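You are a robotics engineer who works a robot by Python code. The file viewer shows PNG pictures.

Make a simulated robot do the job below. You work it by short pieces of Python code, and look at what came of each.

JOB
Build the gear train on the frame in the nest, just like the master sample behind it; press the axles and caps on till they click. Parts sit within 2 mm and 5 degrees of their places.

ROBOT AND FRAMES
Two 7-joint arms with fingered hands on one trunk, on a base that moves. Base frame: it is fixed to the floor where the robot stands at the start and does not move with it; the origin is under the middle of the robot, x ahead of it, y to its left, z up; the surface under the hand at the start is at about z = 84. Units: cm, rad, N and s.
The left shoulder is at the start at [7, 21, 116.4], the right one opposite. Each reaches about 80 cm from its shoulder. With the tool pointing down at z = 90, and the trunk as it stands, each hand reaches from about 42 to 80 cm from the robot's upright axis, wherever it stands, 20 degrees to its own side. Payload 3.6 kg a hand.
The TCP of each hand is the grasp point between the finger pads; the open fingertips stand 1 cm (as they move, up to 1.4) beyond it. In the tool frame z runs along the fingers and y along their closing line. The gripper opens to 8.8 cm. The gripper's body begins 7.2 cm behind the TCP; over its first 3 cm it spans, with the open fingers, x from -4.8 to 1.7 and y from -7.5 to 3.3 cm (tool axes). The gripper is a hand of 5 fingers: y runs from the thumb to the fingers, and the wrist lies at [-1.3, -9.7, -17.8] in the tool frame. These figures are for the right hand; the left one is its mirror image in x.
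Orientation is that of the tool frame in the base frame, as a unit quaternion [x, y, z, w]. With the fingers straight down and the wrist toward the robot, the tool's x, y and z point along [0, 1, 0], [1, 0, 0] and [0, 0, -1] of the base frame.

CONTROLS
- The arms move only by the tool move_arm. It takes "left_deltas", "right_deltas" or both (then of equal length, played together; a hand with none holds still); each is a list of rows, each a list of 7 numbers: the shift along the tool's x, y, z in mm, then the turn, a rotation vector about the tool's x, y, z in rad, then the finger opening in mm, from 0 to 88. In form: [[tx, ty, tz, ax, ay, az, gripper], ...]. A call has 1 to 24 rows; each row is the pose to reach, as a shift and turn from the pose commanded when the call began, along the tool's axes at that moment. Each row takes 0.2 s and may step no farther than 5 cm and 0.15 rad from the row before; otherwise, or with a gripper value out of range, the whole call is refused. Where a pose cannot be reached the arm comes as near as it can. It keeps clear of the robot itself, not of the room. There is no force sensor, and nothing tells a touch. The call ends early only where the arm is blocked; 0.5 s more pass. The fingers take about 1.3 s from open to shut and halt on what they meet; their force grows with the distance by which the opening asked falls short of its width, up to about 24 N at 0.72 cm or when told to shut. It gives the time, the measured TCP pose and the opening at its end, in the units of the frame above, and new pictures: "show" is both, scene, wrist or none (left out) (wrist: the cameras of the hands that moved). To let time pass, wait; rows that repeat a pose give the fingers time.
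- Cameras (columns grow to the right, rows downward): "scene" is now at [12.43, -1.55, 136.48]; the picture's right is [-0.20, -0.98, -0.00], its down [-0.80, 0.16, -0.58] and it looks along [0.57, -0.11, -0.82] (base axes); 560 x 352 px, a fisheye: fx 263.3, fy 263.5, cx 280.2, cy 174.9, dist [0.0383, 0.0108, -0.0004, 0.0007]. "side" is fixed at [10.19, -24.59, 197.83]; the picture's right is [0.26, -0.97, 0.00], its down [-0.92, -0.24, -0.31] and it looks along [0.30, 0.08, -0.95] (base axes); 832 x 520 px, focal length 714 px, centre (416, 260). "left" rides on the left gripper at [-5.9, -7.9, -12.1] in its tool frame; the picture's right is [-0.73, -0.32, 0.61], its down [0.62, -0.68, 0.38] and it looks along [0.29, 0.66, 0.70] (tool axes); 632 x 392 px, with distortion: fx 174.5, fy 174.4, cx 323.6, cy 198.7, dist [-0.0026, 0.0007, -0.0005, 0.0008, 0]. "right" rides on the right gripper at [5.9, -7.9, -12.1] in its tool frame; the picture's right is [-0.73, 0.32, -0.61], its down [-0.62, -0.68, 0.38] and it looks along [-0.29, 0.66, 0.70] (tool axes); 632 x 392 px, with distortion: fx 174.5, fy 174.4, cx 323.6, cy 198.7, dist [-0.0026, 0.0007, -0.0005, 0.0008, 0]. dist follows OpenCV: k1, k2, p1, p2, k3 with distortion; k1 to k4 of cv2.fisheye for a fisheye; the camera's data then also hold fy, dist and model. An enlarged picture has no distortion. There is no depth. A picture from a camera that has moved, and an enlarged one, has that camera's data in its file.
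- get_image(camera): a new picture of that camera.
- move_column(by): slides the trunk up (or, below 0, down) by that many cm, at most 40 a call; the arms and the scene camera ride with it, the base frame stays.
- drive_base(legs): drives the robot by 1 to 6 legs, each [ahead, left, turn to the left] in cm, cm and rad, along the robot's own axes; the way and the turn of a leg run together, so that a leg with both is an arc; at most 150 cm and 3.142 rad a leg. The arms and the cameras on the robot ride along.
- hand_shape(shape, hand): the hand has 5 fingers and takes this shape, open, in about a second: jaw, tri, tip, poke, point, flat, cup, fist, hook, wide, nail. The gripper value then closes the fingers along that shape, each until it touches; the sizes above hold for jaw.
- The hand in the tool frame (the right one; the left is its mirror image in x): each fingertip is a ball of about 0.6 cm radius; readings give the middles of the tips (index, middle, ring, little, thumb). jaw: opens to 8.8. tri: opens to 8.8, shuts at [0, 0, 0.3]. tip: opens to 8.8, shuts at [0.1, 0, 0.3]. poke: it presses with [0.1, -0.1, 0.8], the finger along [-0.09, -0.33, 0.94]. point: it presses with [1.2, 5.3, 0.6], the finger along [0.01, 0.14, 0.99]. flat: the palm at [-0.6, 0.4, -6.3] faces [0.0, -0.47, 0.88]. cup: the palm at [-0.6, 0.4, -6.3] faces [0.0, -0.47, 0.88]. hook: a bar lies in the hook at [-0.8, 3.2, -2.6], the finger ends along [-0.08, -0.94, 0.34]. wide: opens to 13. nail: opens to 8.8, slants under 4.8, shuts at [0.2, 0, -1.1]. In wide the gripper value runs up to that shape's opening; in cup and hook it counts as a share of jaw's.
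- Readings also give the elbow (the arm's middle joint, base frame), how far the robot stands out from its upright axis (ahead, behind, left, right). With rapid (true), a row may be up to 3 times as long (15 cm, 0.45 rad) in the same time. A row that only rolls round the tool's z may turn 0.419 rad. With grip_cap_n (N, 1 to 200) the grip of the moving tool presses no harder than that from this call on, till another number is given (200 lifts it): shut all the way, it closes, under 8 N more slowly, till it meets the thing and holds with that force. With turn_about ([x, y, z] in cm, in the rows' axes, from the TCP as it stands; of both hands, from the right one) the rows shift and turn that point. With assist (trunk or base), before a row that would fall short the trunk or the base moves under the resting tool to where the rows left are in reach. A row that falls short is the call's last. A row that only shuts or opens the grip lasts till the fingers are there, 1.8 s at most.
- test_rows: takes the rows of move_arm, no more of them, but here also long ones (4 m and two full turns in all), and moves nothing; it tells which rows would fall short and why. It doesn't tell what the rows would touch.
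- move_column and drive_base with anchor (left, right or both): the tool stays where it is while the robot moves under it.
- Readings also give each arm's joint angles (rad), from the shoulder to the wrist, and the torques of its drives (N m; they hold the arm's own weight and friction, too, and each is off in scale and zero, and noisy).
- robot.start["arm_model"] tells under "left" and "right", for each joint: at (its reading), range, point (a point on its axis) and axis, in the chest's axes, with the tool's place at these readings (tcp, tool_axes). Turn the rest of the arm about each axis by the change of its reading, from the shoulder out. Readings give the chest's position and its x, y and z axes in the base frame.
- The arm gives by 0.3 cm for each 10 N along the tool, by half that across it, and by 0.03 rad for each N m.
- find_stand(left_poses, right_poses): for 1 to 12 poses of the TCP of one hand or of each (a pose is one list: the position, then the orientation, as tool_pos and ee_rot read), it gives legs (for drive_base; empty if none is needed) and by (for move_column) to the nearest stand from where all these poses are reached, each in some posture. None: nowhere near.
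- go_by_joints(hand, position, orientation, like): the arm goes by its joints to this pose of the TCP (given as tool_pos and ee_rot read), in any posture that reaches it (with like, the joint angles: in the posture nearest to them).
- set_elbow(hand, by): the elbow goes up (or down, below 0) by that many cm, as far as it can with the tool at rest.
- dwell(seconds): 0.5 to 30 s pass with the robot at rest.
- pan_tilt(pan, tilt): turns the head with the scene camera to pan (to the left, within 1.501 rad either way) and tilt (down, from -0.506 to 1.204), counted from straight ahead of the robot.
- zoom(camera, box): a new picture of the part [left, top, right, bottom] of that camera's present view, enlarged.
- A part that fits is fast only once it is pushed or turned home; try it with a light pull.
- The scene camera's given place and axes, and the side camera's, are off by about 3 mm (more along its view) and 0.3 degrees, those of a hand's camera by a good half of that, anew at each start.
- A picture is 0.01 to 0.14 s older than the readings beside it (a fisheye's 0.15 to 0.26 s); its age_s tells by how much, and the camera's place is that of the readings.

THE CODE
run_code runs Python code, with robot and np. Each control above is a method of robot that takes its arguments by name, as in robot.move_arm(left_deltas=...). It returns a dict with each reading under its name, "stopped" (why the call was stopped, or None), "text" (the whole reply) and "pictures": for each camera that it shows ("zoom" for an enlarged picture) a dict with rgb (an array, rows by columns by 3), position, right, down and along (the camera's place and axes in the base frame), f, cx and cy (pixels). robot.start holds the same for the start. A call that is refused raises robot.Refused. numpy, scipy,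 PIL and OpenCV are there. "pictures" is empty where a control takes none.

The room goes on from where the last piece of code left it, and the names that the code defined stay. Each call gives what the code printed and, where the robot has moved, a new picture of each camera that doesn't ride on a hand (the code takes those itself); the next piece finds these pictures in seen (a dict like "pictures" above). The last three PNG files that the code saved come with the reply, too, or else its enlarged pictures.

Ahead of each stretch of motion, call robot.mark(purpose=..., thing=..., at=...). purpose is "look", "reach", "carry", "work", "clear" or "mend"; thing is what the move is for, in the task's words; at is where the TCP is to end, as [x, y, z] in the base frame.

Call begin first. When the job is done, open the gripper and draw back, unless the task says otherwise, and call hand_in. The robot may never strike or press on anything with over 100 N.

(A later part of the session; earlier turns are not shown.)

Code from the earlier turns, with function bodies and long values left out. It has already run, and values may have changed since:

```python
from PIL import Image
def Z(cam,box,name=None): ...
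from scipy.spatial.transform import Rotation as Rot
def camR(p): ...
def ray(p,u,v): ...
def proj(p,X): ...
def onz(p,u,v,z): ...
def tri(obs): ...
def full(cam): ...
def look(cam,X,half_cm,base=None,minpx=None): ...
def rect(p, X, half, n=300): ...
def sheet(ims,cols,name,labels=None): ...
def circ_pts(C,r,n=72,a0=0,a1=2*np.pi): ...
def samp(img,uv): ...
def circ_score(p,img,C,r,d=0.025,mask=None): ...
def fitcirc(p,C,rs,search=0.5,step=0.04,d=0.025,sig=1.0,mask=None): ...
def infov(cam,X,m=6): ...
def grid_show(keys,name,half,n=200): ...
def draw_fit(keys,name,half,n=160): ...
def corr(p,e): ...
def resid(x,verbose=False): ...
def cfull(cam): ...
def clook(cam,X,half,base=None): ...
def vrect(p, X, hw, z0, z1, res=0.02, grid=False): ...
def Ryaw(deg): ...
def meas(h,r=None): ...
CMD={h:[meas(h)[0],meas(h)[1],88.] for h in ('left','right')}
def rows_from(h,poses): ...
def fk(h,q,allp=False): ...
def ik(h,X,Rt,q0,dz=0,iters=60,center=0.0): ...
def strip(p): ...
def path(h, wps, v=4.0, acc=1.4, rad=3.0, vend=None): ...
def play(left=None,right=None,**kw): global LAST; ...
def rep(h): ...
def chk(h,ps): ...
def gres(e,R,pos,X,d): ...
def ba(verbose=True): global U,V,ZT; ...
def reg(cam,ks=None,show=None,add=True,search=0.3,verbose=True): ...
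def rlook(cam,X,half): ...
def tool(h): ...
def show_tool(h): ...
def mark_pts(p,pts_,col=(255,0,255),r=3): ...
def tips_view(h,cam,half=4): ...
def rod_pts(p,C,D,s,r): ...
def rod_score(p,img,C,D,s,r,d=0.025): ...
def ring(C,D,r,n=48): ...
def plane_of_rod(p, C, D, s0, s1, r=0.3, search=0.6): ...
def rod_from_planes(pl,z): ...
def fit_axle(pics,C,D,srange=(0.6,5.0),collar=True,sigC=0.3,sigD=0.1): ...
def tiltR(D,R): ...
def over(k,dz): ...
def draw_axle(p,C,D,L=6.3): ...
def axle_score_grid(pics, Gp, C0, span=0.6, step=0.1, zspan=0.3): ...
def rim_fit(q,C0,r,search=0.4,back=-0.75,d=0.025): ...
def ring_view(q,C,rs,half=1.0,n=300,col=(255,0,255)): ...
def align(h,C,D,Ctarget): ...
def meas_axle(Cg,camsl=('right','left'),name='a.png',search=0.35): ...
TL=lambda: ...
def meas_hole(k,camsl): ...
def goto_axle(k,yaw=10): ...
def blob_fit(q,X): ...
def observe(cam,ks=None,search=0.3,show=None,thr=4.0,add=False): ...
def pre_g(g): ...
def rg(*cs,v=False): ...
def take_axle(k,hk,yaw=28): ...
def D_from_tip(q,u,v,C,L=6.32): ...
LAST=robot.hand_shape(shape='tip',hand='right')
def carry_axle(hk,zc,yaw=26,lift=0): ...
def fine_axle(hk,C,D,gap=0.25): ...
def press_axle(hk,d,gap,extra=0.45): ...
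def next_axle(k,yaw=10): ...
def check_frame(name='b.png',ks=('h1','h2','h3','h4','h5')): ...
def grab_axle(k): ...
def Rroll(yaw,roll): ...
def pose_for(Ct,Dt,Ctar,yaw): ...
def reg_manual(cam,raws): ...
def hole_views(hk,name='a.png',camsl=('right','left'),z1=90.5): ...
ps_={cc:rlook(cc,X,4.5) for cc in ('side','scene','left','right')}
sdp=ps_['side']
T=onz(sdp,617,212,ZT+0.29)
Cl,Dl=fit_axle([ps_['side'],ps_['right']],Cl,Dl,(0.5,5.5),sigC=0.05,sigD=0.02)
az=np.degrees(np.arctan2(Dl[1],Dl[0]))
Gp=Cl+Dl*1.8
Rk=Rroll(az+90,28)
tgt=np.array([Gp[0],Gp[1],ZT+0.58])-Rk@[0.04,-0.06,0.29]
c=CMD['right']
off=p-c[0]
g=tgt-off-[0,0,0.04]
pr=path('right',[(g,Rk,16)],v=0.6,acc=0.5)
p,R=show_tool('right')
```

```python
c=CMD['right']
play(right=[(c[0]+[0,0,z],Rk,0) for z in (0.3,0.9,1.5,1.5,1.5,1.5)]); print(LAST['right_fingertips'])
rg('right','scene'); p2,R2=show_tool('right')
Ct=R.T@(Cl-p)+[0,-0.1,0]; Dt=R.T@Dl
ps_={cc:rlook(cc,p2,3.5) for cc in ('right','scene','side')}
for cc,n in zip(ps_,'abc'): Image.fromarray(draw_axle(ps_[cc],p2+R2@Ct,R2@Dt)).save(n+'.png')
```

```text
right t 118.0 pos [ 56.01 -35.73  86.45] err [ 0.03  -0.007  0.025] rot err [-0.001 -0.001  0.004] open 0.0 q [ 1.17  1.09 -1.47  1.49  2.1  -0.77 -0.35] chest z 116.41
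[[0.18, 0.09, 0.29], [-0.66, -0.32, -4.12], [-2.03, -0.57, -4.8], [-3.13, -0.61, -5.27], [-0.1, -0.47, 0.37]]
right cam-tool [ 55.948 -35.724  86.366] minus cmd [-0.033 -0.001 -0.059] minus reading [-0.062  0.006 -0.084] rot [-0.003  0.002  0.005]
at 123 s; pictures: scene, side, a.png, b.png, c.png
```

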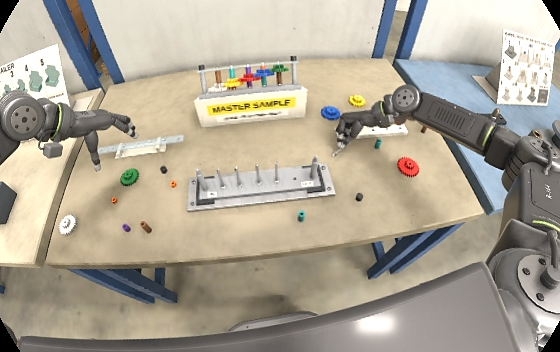

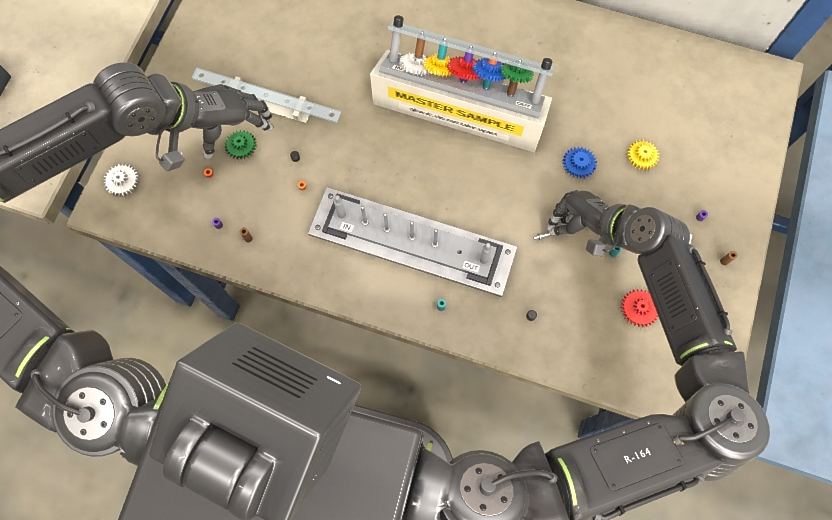

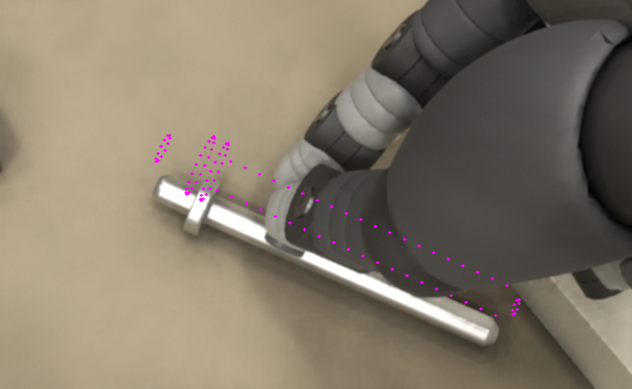

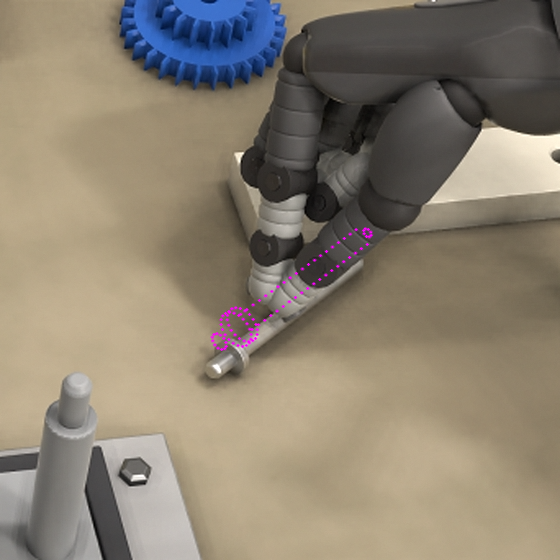

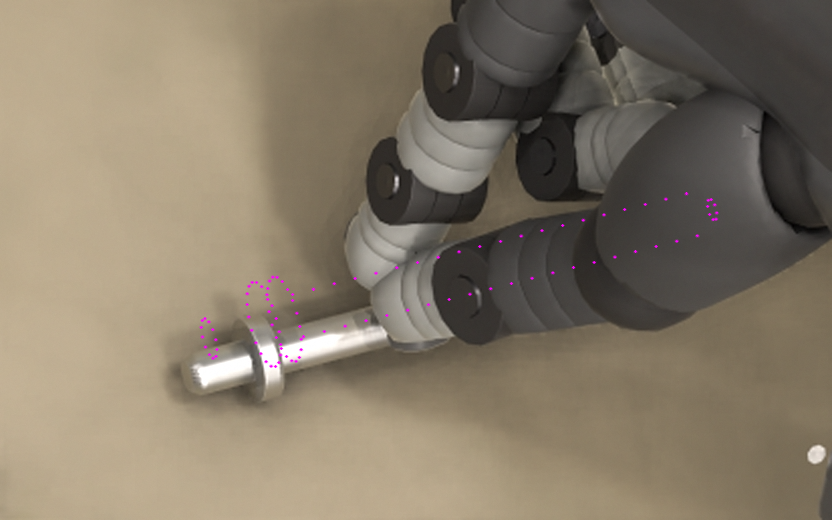

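```python
LAST=robot.hand_shape(shape='nail',hand='right'); CMD['right'][2]=88.
c=CMD['right']
play(right=[(c[0],c[1],16)]); print(LAST['right_fingertips'])
rg('right','scene'); p,R=show_tool('right')
ps_={cc:rlook(cc,Cl+Dl*2.5,4.5) for cc in ('side','right','scene')}
Cl,Dl=fit_axle([ps_['side'],ps_['right']],Cl+[-0.1,-0.06,0],Dl,(0.4,4.5),sigC=0.08,sigD=0.03); print(Cl,Dl)
sheet([draw_axle(ps_[cc],Cl,Dl) for cc in ('side','right')],2,'a.png')
Image.fromarray(tips_view('right','scene',4)).save('b.png'); Image.fromarray(tips_view('right','left',3)).save('c.png')
```

```text
right t 126.1 pos [ 56.   -35.73  86.45] err [ 0.02  -0.007  0.025] rot err [-0.001 -0.001  0.004] open 1.64 q [ 1.17  1.09 -1.47  1.49  2.1  -0.77 -0.35] chest z 116.41
[[0.21, 1.42, -1.05], [-0.76, -0.39, -4.01], [-2.05, -0.66, -4.67], [-3.12, -0.59, -5.19], [0.22, -1.47, -1.18]]
right cam-tool [ 55.958 -35.723  86.376] minus cmd [-0.022 -0.001 -0.049] minus reading [-0.042  0.007 -0.074] rot [-0.003  0.002  0.005]
[ 54.746 -34.152  84.657] [ 0.515 -0.856 -0.049]
at 126 s; pictures: scene, side, a.png, b.png, c.png
```

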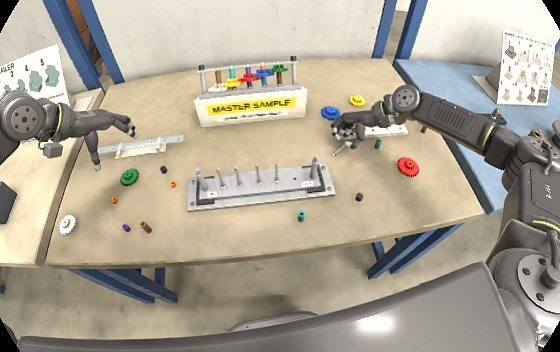

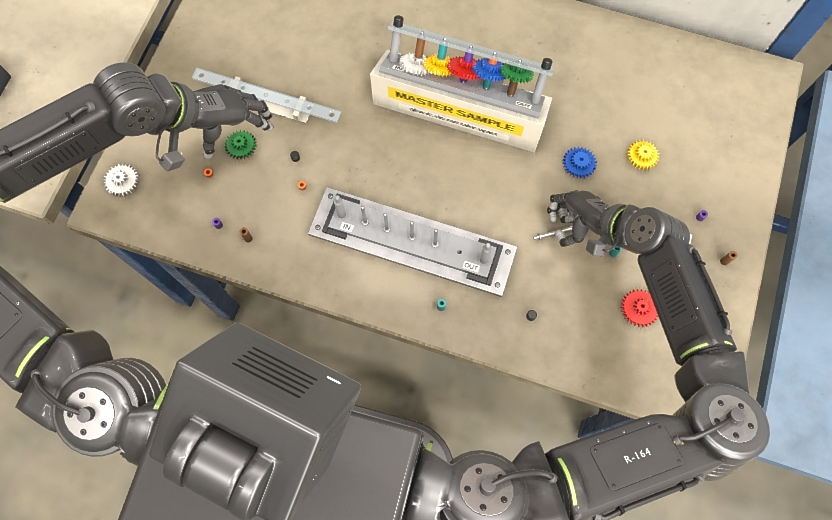

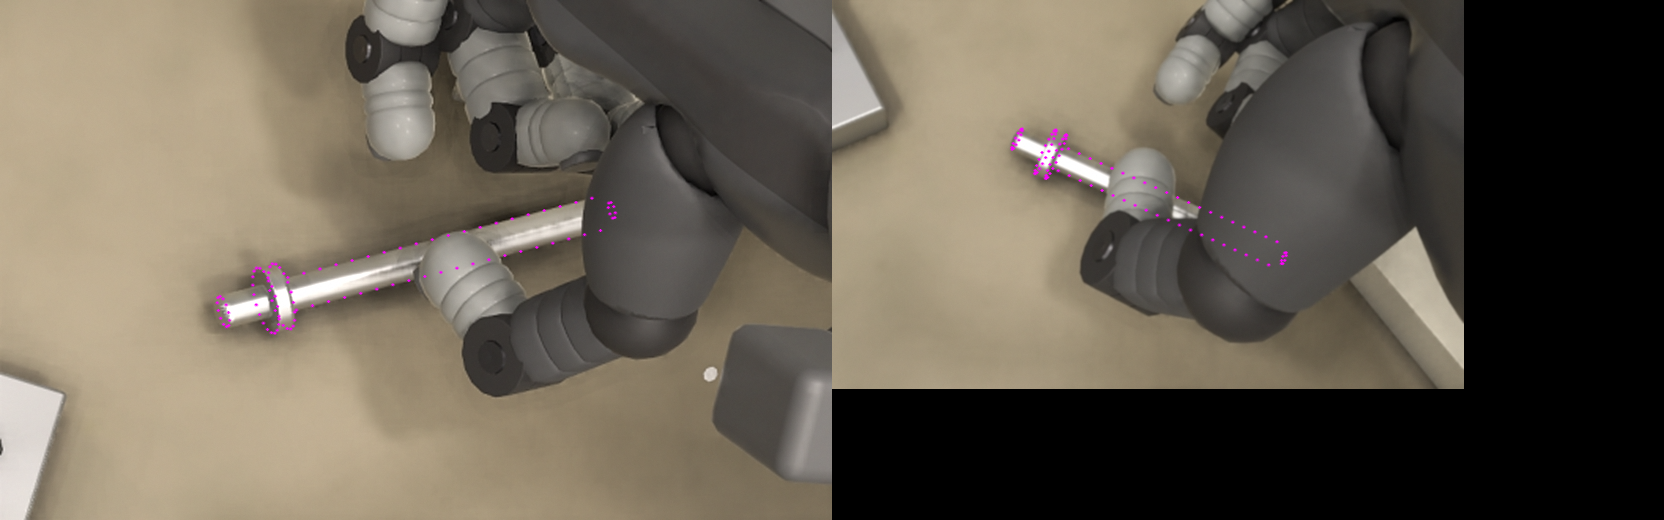

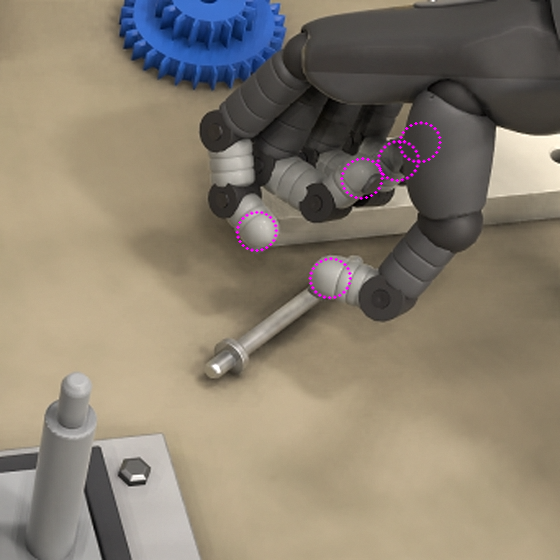

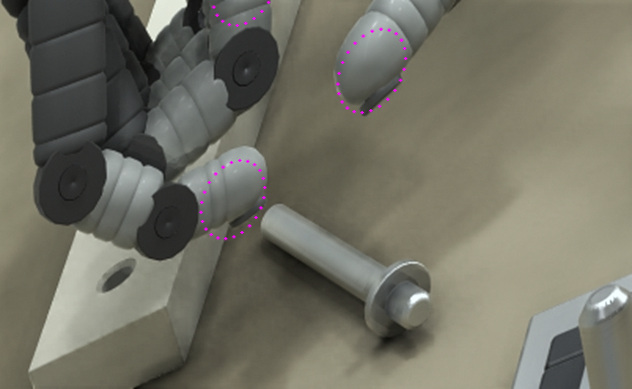

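```python
qs=rlook('scene',p,4); ql=rlook('left',p,3)
for n,o in dict(idip=[(qs,224,201),(ql,168,221),(ps_['side'],361,49)],ipip=[(qs,214,130),(ql,70,184)],tip_=[(qs,381,300),(ps_['side'],491,355),(ps_['right'],271,246)],mdip=[(qs,318,203),(ql,246,68),(ps_['side'],492,136)]).items():
    X,res=tri(o); print(n,R.T@(X-p),res)
```

```text
idip [ 0.887  2.673 -1.517] [0.057 0.038 0.035]
ipip [ 1.049  3.979 -3.29 ] [0.008 0.008]
tip_ [ 0.788 -3.35  -1.759] [0.055 0.046 0.01 ]
mdip [-0.07   0.279 -2.792] [0.072 0.018 0.059]
at 126 s; pictures: 2183_zoom.png, 2185_zoom.png
```

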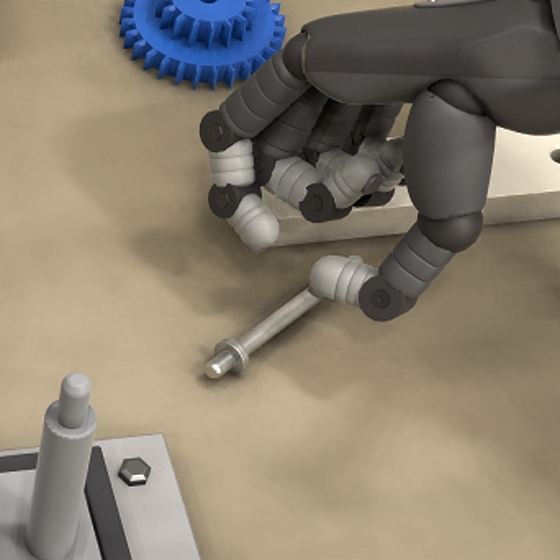

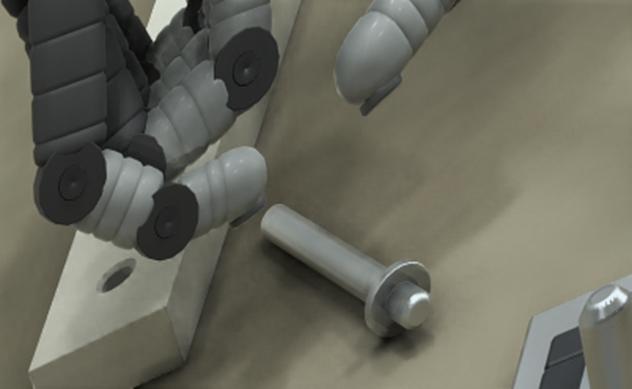

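```python
def on_tool_x(q,u,v,x):
    o=R.T@(q['position']-p); d=R.T@ray(q,u,v); return o+d*(x-o[0])/d[0]
print(on_tool_x(ql,140,160,-0.07),on_tool_x(ql,70,184,1.05))
az=np.degrees(np.arctan2(Dl[1],Dl[0]))
for s_,roll in ((3.2,22),(2.8,20)):
    Gp=Cl+Dl*s_; Rk=Rroll(az+90,roll); tgt=np.array([Gp[0],Gp[1],ZT+0.6])-Rk@[0.21,-0.03,-1.1]
    mp=on_tool_x(ql,140,160,-0.07)
    print(s_,roll,[(n,(tgt+Rk@t).round(2)) for n,t in dict(mdip=[-1.37,0.28,-2.17],mpip=[-1.45,mp[1],mp[2]+0.72],rdip=[-2.7,0.2,-2.85],rpip=[-2.8,mp[1]-0.3,mp[2]+0.1],ldip=[-3.65,0.2,-3.6],lpip=[-3.8,mp[1]-0.9,mp[2]-0.7]).items()])
qq=rlook('side',np.array([59.5,-38,85.5]),4); Image.fromarray(rect(qq,np.array([59,-38,85.55]),4,480)).save('a.png')
```

```text
[-0.07   2.516 -2.814] [ 1.05   3.984 -3.297]
3.2 22 [('mdip', array([ 57.62, -38.33,  85.09])), ('mpip', array([ 59.56, -37.21,  84.99])), ('rdip', array([ 58.32, -39.64,  85.23])), ('rpip', array([ 60.07, -38.64,  85.06])), ('ldip', array([ 58.92, -40.64,  85.57])), ('lpip', array([ 60.19, -40.  ,  85.43]))]
2.8 20 [('mdip', array([ 57.41, -37.97,  85.16])), ('mpip', array([ 59.35, -36.86,  85.06])), ('rdip', array([ 58.11, -39.28,  85.34])), ('rpip', array([ 59.86, -38.28,  85.18])), ('ldip', array([ 58.7 , -40.27,  85.72])), ('lpip', array([ 59.97, -39.63,  85.59]))]
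at 126 s; pictures: a.png
```

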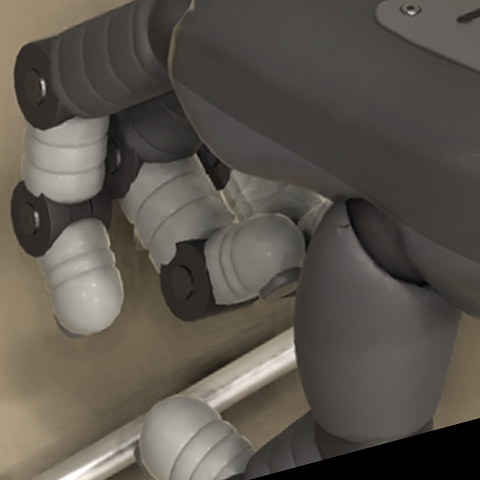

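```python
NT=np.array([0.21,-0.03,-1.1])
Gp=Cl+Dl*3.0; Rk=Rroll(az+90,-2); tgt=np.array([Gp[0],Gp[1],ZT+0.55])-Rk@NT
c=CMD['right']; off=p-c[0]
pr=path('right',[(tgt-off+[0,0,1.6],Rk,16),(tgt-off,Rk,16)],v=2.5,acc=0.8,rad=0.3); print(len(pr),chk('right',pr))
tq0=None
play(right=pr+pr[-1:]); print(LAST['right_fingertips'])
rg('right','scene',v=True); p,R=show_tool('right'); print('rod in tool',R.T@(Gp-p),'ball heights',[(p+R@t)[2]-ZT for t in np.array(LAST['right_fingertips'])[[0,4]]])
for cc,n in zip(('right','scene','left'),'abc'): Image.fromarray(draw_axle(rlook(cc,Gp,3.5),Cl,Dl)).save(n+'.png')
```

```text
11 True
right t 128.8 pos [ 56.5  -36.95  83.61] err [ 0.032 -0.035  0.009] rot err [ 0.002  0.004 -0.003] open 1.64 q [ 1.3   1.11 -1.69  1.76  1.16 -0.61  0.27] chest z 116.55
[[0.21, 1.42, -1.05], [-0.76, -0.39, -4.01], [-2.16, -0.59, -4.64], [-3.12, -0.59, -5.19], [0.22, -1.47, -1.18]]
right reg ['b3', 'teB'] G world [-0.097 -0.012 -0.116] [-0.003  0.022  0.003] max 0.01
scene reg ['b1', 'b2', 'b3', 'b4', 'blue', 'brA', 'capA', 'capB', 'green', 'orA', 'orB', 'puA', 'red', 'teA', 'teB', 'white', 'yellow'] G world [ 0.014 -0.055 -0.025] [ 0.056  0.015 -0.004] max 0.035
right cam-tool [ 56.473 -36.967  83.594] minus cmd [ 0.005 -0.052 -0.007] minus reading [-0.027 -0.017 -0.016] rot [-0.002  0.006 -0.003]
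rod in tool [ 0.275 -0.033 -0.927] ball heights [np.float64(0.5335263427130599), np.float64(0.6805786892359436)]
at 129 s; pictures: scene, side, a.png, b.png, c.png
```

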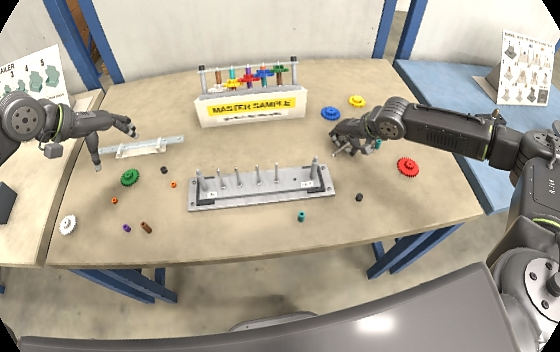

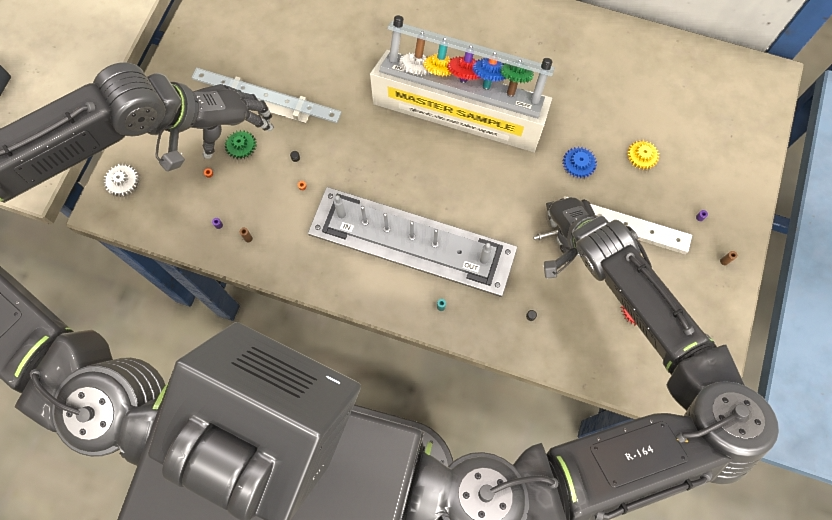

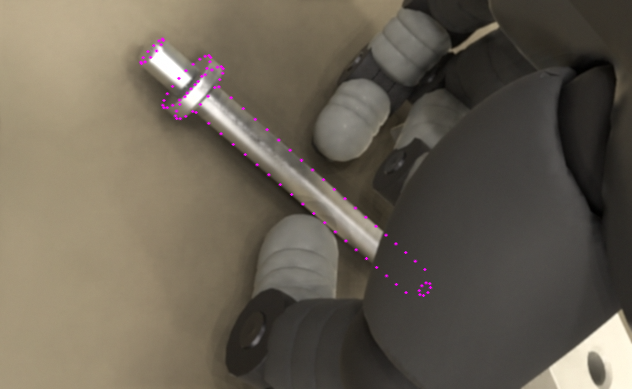

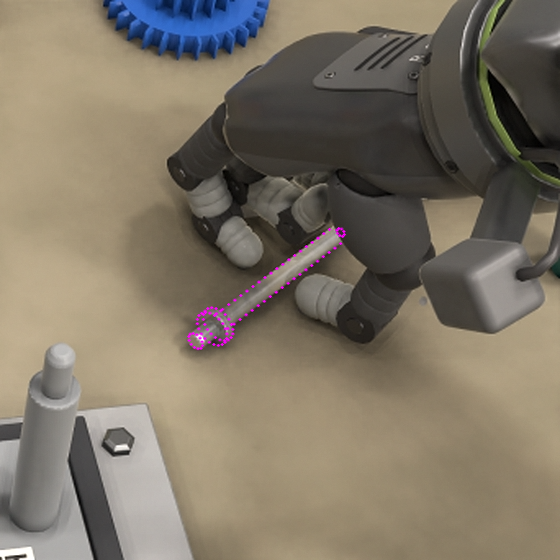

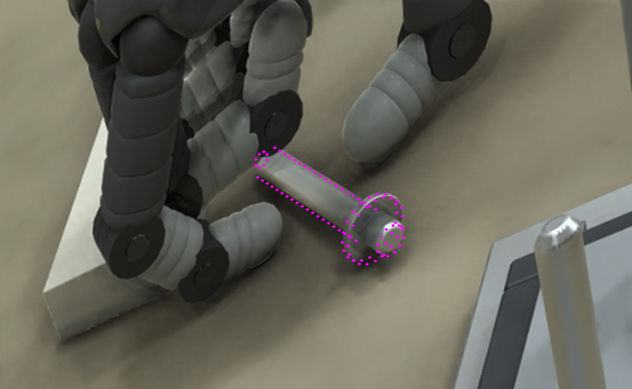

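```python
c=CMD['right']; g=c[0]-[0,0,0.15]; tq0=np.array(LAST['right_joint torques'])
play(right=[(g,Rk,16),(g,Rk,16)]); print(np.array(LAST['right_joint torques'])-tq0,LAST['right_fingertips'])
play(right=[(g,Rk,0)],grip_cap_n=5); print(np.array(LAST['right_joint torques'])-tq0,LAST['right_fingertips'])
rg('right','scene'); p,R=show_tool('right')
for cc,n in zip(('right','scene','left'),'abc'): Image.fromarray(draw_axle(rlook(cc,Gp,3.5),Cl,Dl)).save(n+'.png')
```

```text
right t 129.3 pos [ 56.5  -36.94  83.56] err [ 0.032 -0.025  0.109] rot err [-0.001  0.004 -0.001] open 1.67 q [ 1.29  1.11 -1.69  1.76  1.16 -0.61  0.27] chest z 116.55
[-1.17  1.08 -1.14 -0.69  0.12 -0.35 -0.1 ] [[0.21, 1.42, -1.05], [-0.76, -0.39, -4.01], [-2.16, -0.59, -4.64], [-3.12, -0.59, -5.19], [0.22, -1.47, -1.18]]
right t 130.9 pos [ 56.42 -36.85  83.51] err [-0.048  0.065  0.059] rot err [ 0.002  0.004 -0.003] open 0.32 q [ 1.29  1.11 -1.69  1.76  1.16 -0.61  0.27] chest z 116.55
[-0.31  0.49 -0.82 -0.42  0.17 -0.24 -0.05] [[0.31, 0.51, -1.07], [-0.67, -0.33, -4.52], [-2.12, -0.62, -5.16], [-2.89, -0.69, -5.62], [0.19, -0.89, -1.18]]
right cam-tool [ 56.456 -36.985  83.488] minus cmd [-0.012 -0.07   0.037] minus reading [ 0.036 -0.135 -0.022] rot [0.001 0.004 0.001]
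at 131 s; pictures: scene, side, a.png, b.png, c.png
```

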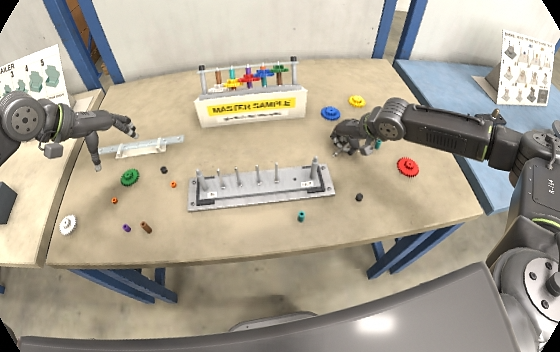

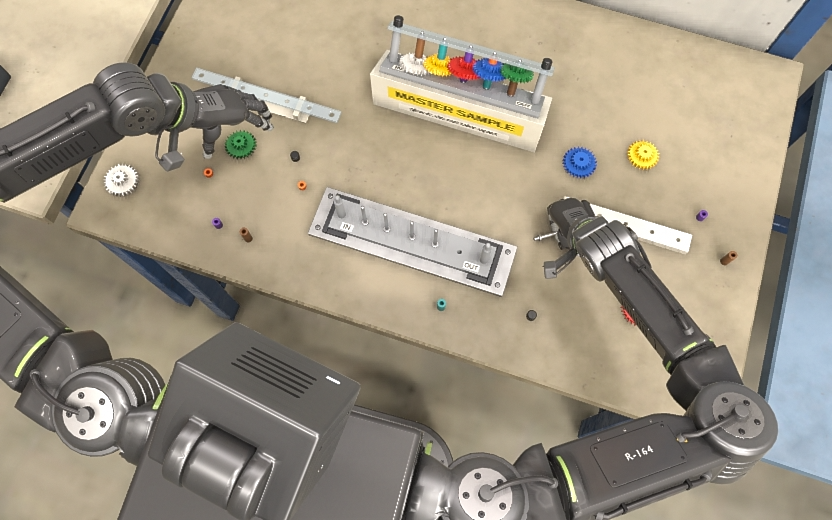

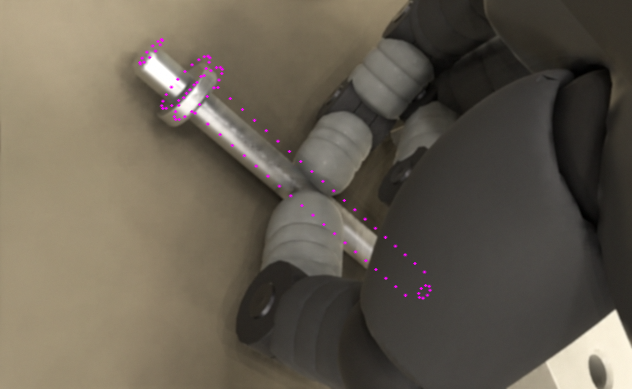

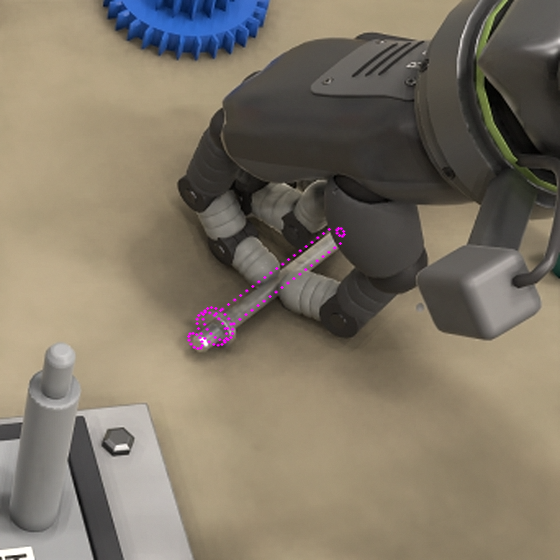

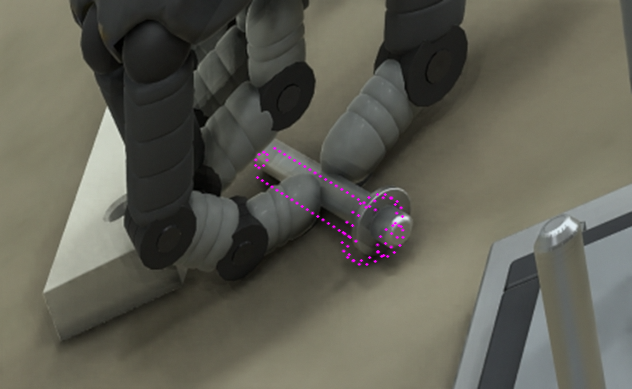

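```python
c=CMD['right']; sh=Rk@np.array([0,-2.6,0]); sh[2]=0
pr=path('right',[(c[0]+[0,0,0.8],Rk,0),(c[0]+sh+[0,0,0.8],Rk,0)],v=0.8,acc=0.5,rad=0.4)
play(right=pr+pr[-1:]); print(LAST['right_fingertips'])
rg('right','scene'); p2,R2=show_tool('right')
Ct=R.T@(Cl-p)+[0,-0.15,0]; Dt=R.T@Dl
ps_={cc:rlook(cc,p2+[0,0,1],4) for cc in ('right','scene','left')}
for cc,n in zip(ps_,'abc'): Image.fromarray(draw_axle(ps_[cc],p2+R2@Ct,R2@Dt)).save(n+'.png')
```

```text
right t 132.6 pos [ 54.3  -38.23  84.21] err [ 0.059  0.027 -0.041] rot err [ 0.001  0.003 -0.003] open 0.1 q [ 1.29  1.2  -1.69  1.85  1.16 -0.61  0.27] chest z 116.55
[[0.4, 0.58, -1.0], [-0.67, -0.23, -4.74], [-2.08, -0.44, -5.44], [-3.1, -0.54, -5.9], [0.21, -0.75, -1.25]]
right cam-tool [ 54.239 -38.321  84.247] minus cmd [-0.002 -0.064 -0.004] minus reading [-0.061 -0.091  0.037] rot [-0.002  0.005 -0.001]
at 133 s; pictures: scene, side, a.png, b.png, c.png
```

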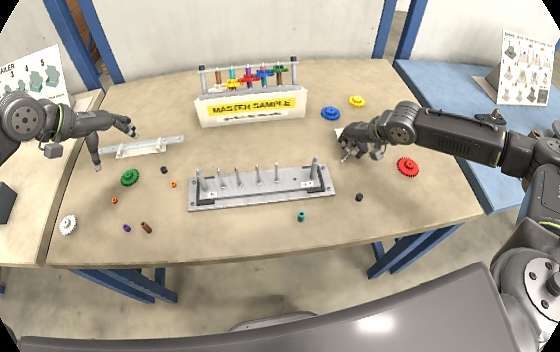

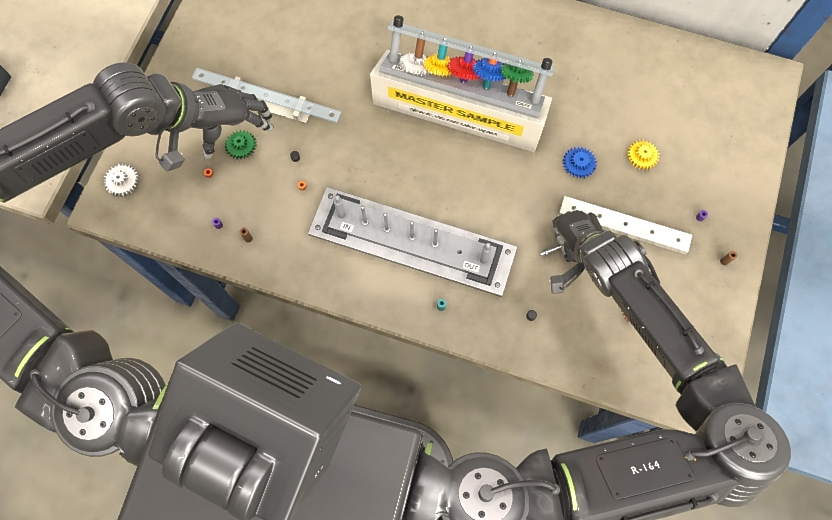

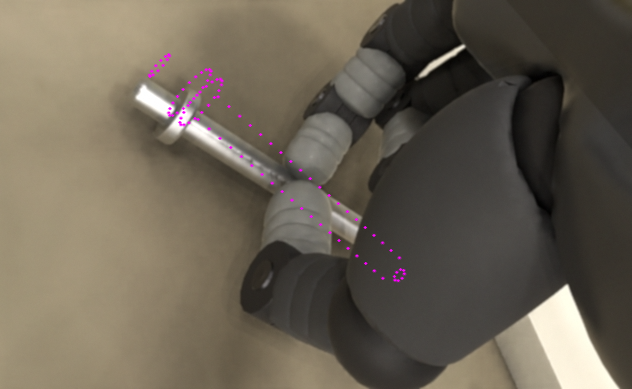

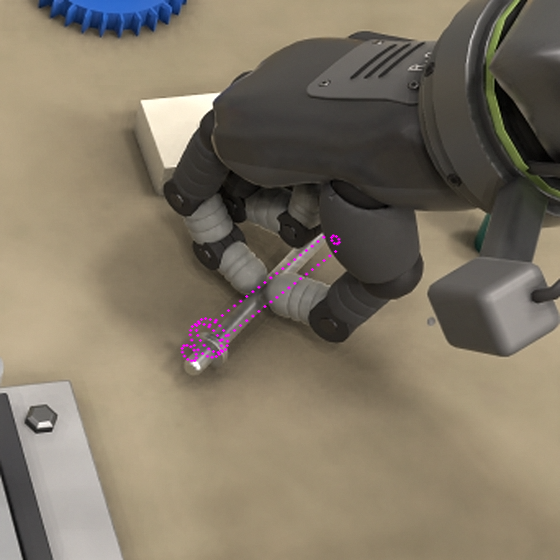

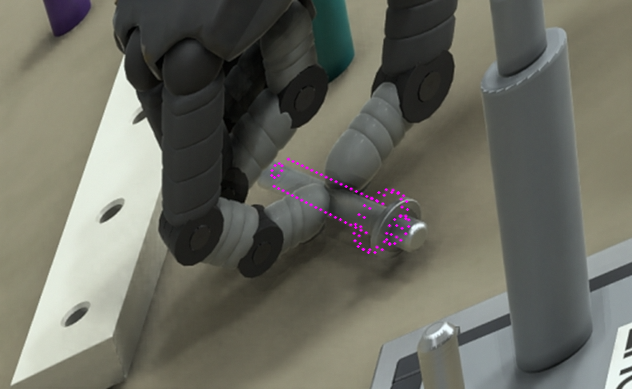

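```python
Pe,res=tri([(ps_['right'],143,90),(ps_['scene'],192,367),(ps_['left'],419,235)]); print(R2.T@(Pe-p2),res)
Cm,res=tri([(ps_['right'],177,121),(ps_['scene'],212,349),(ps_['left'],396,226)]); print(R2.T@(Cm-p2),res)
D=(p2+R2@[0.3,-0.1,-1.05]-Cm); D/=np.linalg.norm(D)
C,D=fit_axle([ps_['right'],ps_['scene']],Cm+0.125*D,D,(0.4,5.0),sigC=0.08,sigD=0.05)
Ct=R2.T@(C-p2); Dt=R2.T@D; print(Ct,Dt,'at pinch',Ct+Dt*(0.3-Ct[0])/Dt[0])
for cc,n in zip(ps_,'abc'): Image.fromarray(draw_axle(rlook(cc,p2+[0,0,1],2.5),C,D)).save(n+'.png')
```

```text
[ 4.369 -0.497 -0.891] [0.081 0.116 0.102]
[ 3.383 -0.462 -0.851] [0.099 0.12  0.035]
[ 3.328 -0.319 -0.89 ] [-0.995  0.082 -0.062] at pinch [ 0.3   -0.071 -1.078]
at 133 s; pictures: a.png, b.png, c.png
```

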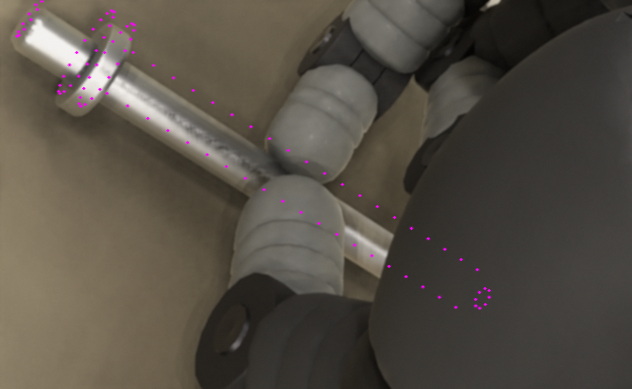

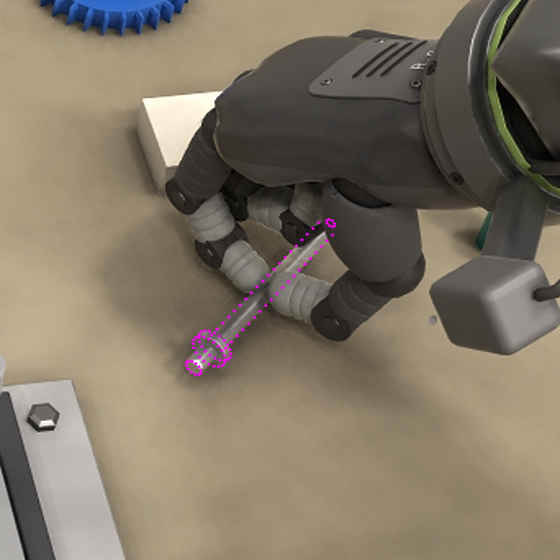

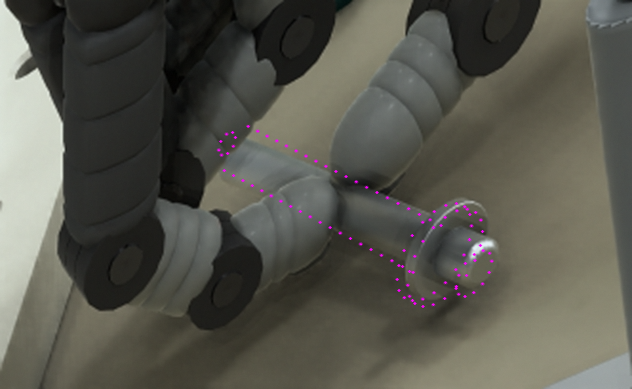

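```python
Ct=np.array([3.33,-0.42,-0.85]); Dt=np.array([-0.993,0.11,-0.01]); Dt/=np.linalg.norm(Dt)
azn=np.radians(-8); elv=np.radians(14.5); Dn=np.array([np.cos(azn)*np.cos(elv),np.sin(azn)*np.cos(elv),np.sin(elv)])
edge=np.array([59.27,-41.0,85.55+0.31]); sE=(edge[2]-(ZT+0.58))/np.sin(elv); Cn=edge-Dn*sE; print(sE,Cn)
R_=Ryaw(76); a=R_@Dt; ax_=np.cross(a,Dn); R_=Rot.from_rotvec(ax_/np.linalg.norm(ax_)*np.arcsin(np.linalg.norm(ax_))).as_matrix()@R_
c=CMD['right']; off=p2-c[0]; g=Cn-R_@Ct-off+[0,0,0.04]
pr=path('right',[(c[0]+[0,0,2.0],Rk,0),(g+[0,0,1.6],R_,0),(g,R_,0)],v=3.0,acc=0.9,rad=0.6); print(len(pr),chk('right',pr),g)
robot.mark(purpose='mend',thing='axle',at=g.tolist())
play(right=pr+pr[-1:],grip_cap_n=4); print(LAST['right_fingertips'])
rg('right','scene'); p,R=show_tool('right')
for cc,n in zip(('right','scene','side'),'abc'): Image.fromarray(draw_axle(rlook(cc,Cn+Dn*2.8,4),Cn,Dn)).save(n+'.png')
```

```text
4.736215121763882 [ 54.729 -40.362  84.674]
13 True [ 58.167 -40.728  84.701]
right t 135.6 pos [ 58.05 -40.79  84.84] err [-0.117 -0.062  0.139] rot err [ 0.001  0.    -0.003] open 0.12 q [ 1.21  1.1  -1.53  1.46  2.03 -0.77 -1.35] chest z 116.56
[[0.4, 0.58, -1.0], [-0.69, -0.18, -4.7], [-2.14, -0.52, -5.24], [-3.19, -0.55, -5.67], [0.21, -0.75, -1.25]]
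right cam-tool [ 58.17  -40.681  84.725] minus cmd [0.004 0.047 0.024] minus reading [ 0.12   0.109 -0.115] rot [ 0.002 -0.    -0.003]
at 136 s; pictures: scene, side, a.png, b.png, c.png
```

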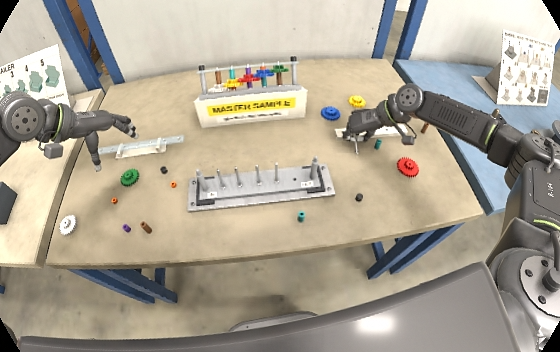

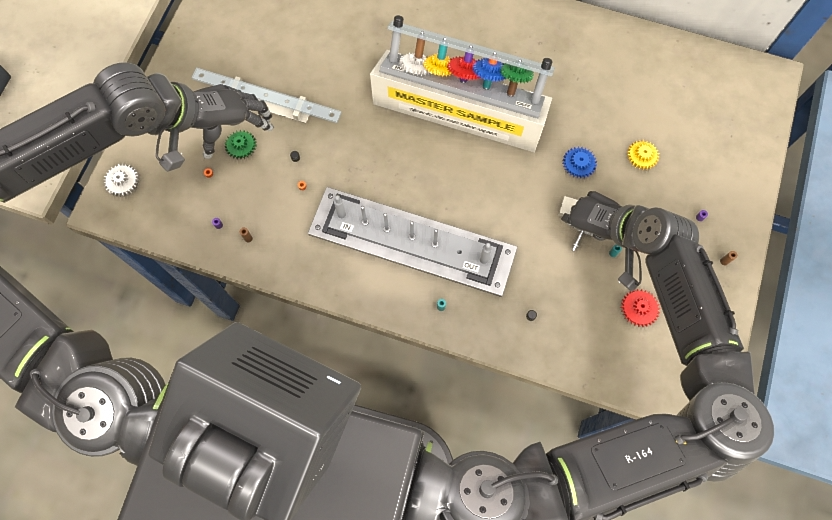

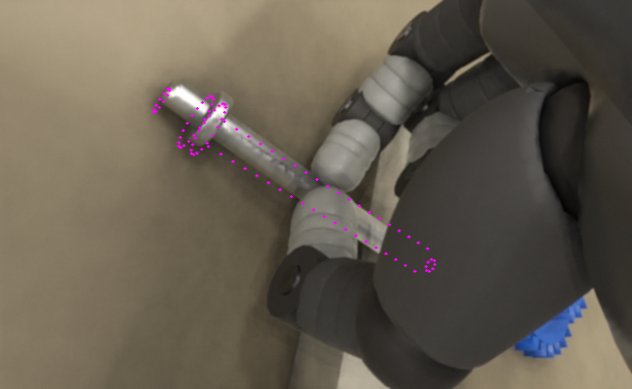

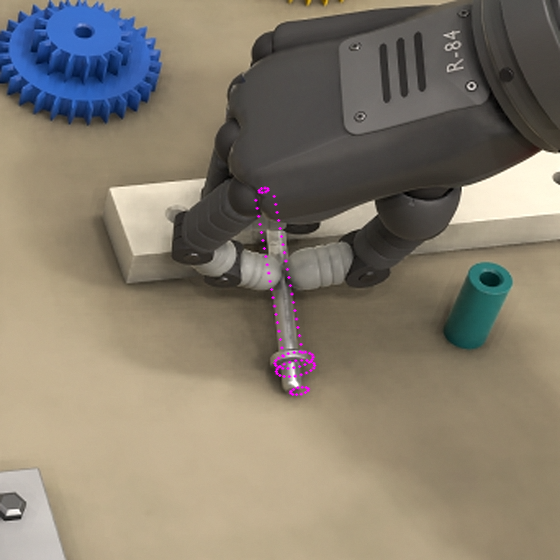

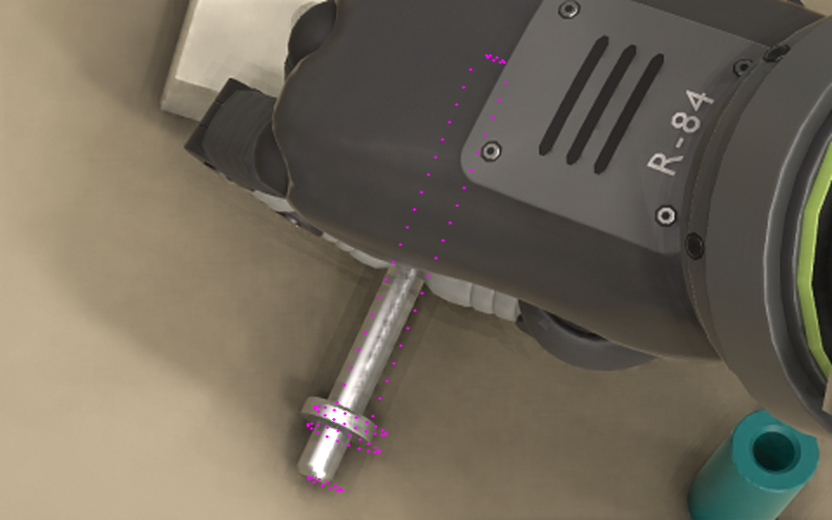

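```python
c=CMD['right']
play(right=[(c[0],c[1],22)])
c=CMD['right']; Rk=Rroll(80,12)
pr=path('right',[(c[0]+[0,0,2.0],c[1],22),(np.array([57.4,-40.75,89.5]),Rk,30)],v=3.0,acc=1.0,rad=1.0); print(len(pr),chk('right',pr))
play(right=pr)
LAST=robot.hand_shape(shape='tip',hand='right'); CMD['right'][2]=88.
rg('right','scene',v=True); p,R=show_tool('right')
ps_={cc:rlook(cc,Cn+Dn*2.8,4.2) for cc in ('right','scene','side')}
for cc,n in zip(ps_,'abc'): Image.fromarray(draw_axle(ps_[cc],Cn,Dn)).save(n+'.png')
```

```text
right t 137.3 pos [ 58.05 -40.82  84.84] err [-0.117 -0.092  0.139] rot err [ 0.001  0.    -0.003] open 2.19 q [ 1.21  1.1  -1.53  1.46  2.03 -0.77 -1.35] chest z 116.56
9 True
right t 139.7 pos [ 57.41 -40.7   89.45] err [ 0.01  0.05 -0.05] rot err [ 0.002 -0.001 -0.001] open 2.92 q [ 1.4   0.87 -1.61  1.03  2.25 -1.37 -1.3 ] chest z 116.45
right reg ['b4', 'capB', 'teA', 'teB', 'yellow'] G world [ 0.042  0.139 -0.125] [ 0.036 -0.065 -0.082] max 0.033
scene reg ['b1', 'b2', 'b3', 'b4', 'blue', 'brA', 'brB', 'capA', 'capB', 'green', 'orA', 'orB', 'puA', 'puB', 'red', 'teA', 'teB', 'white'] G world [ 0.001 -0.044 -0.011] [ 0.05   0.015 -0.007] max 0.012
right cam-tool [ 57.476 -40.714  89.469] minus cmd [ 0.076  0.036 -0.031] minus reading [0.066 0.006 0.029] rot [-0.    -0.004  0.001]
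at 141 s; pictures: scene, side, a.png, b.png, c.png
```

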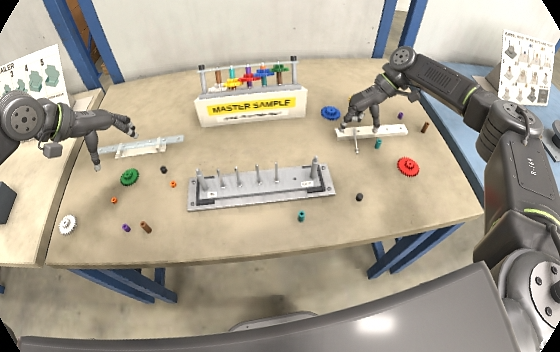

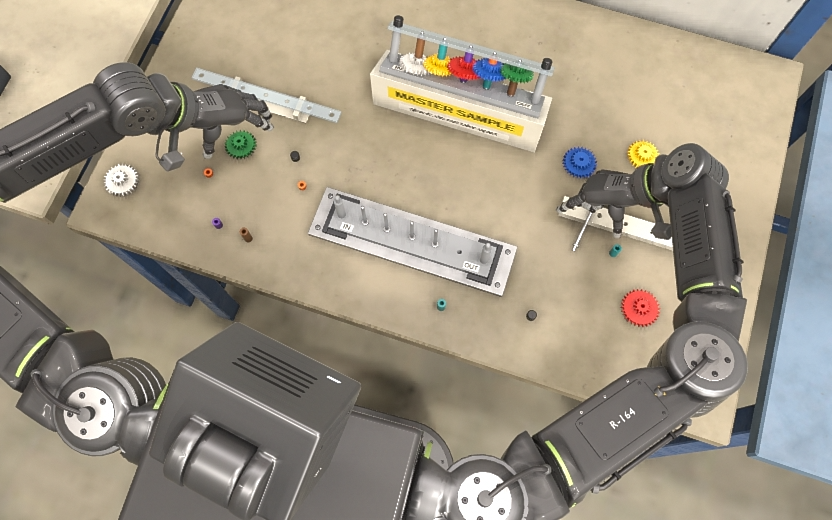

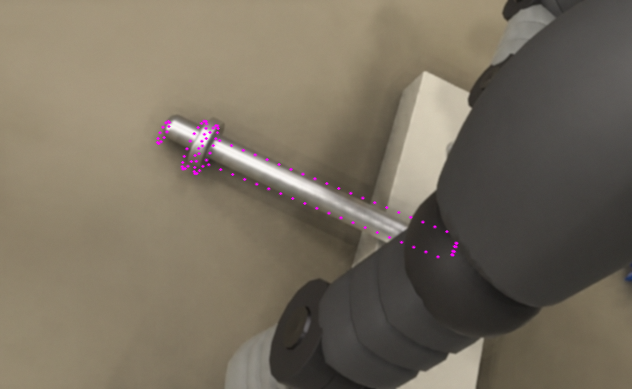

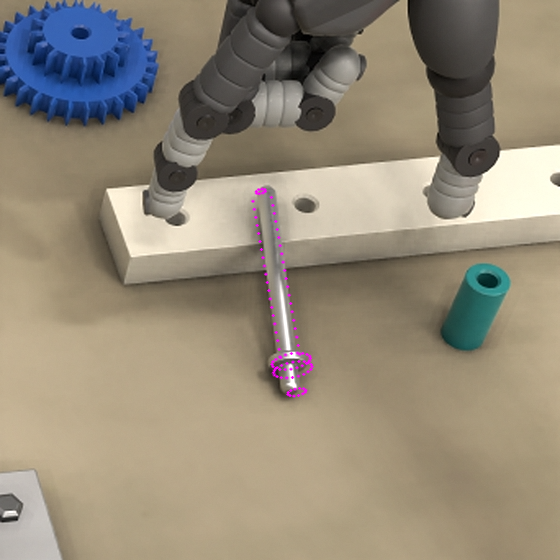

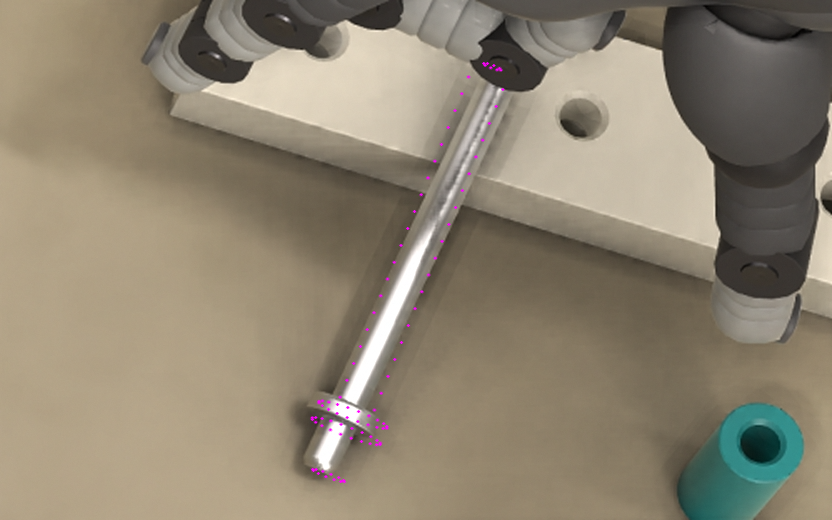

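```python
C0_=Cn+[0.08,0.1,0]; T0=Cn+Dn*6.3+[0.05,-0.12,0]
Cl,Dl=fit_axle(list(ps_.values()),C0_,(T0-C0_)/np.linalg.norm(T0-C0_),(0.4,5.0),sigC=0.06,sigD=0.02); az=np.degrees(np.arctan2(Dl[1],Dl[0])); print(Cl,Dl,az)
sheet([draw_axle(ps_[cc],Cl,Dl) for cc in ('right','side')],2,'c.png')
Gp=Cl+Dl*2.8; Rk=Rroll(az+90,12); tgt=Gp-Rk@[0.08,-0.08,0.24]
c=CMD['right']; off=p-c[0]
pr=path('right',[(tgt-off+[0,0,2.2],Rk,16)],v=0.5,acc=0.5)+[(tgt-off+[0,0,z],Rk,16) for z in (1.7,1.1,0.5,0.1,0,0)]
if chk('right',pr):
    play(right=pr); print(LAST['right_fingertips'])
    rg('right','scene'); p,R=show_tool('right'); print('rod point in tool',R.T@(Gp-p))
    for cc,n in zip(('right','side'),'ab'):
        q=rlook(cc,Gp,3); Image.fromarray(draw_axle(q,Cl,Dl)).save(n+'.png')
```

```text
[ 54.833 -40.228  84.716] [ 0.95  -0.191  0.247] -11.36501056467726
right t 143.1 pos [ 57.58 -40.78  85.61] err [ 0.021 -0.035 -0.047] rot err [0.002 0.002 0.005] open 1.56 q [ 1.32  0.83 -1.59  0.97  2.25 -1.32 -1.35] chest z 116.45
[[-0.04, 1.24, 0.24], [-0.72, -0.32, -3.99], [-2.14, -0.57, -4.53], [-3.06, -0.65, -5.28], [-0.02, -1.37, 0.32]]
right cam-tool [ 57.572 -40.719  85.65 ] minus cmd [ 0.013  0.026 -0.007] minus reading [-0.008  0.061  0.04 ] rot [-0.     0.001  0.002]
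rod point in tool [ 0.017 -0.057  0.251]
at 143 s; pictures: scene, side, c.png, a.png, b.png
```

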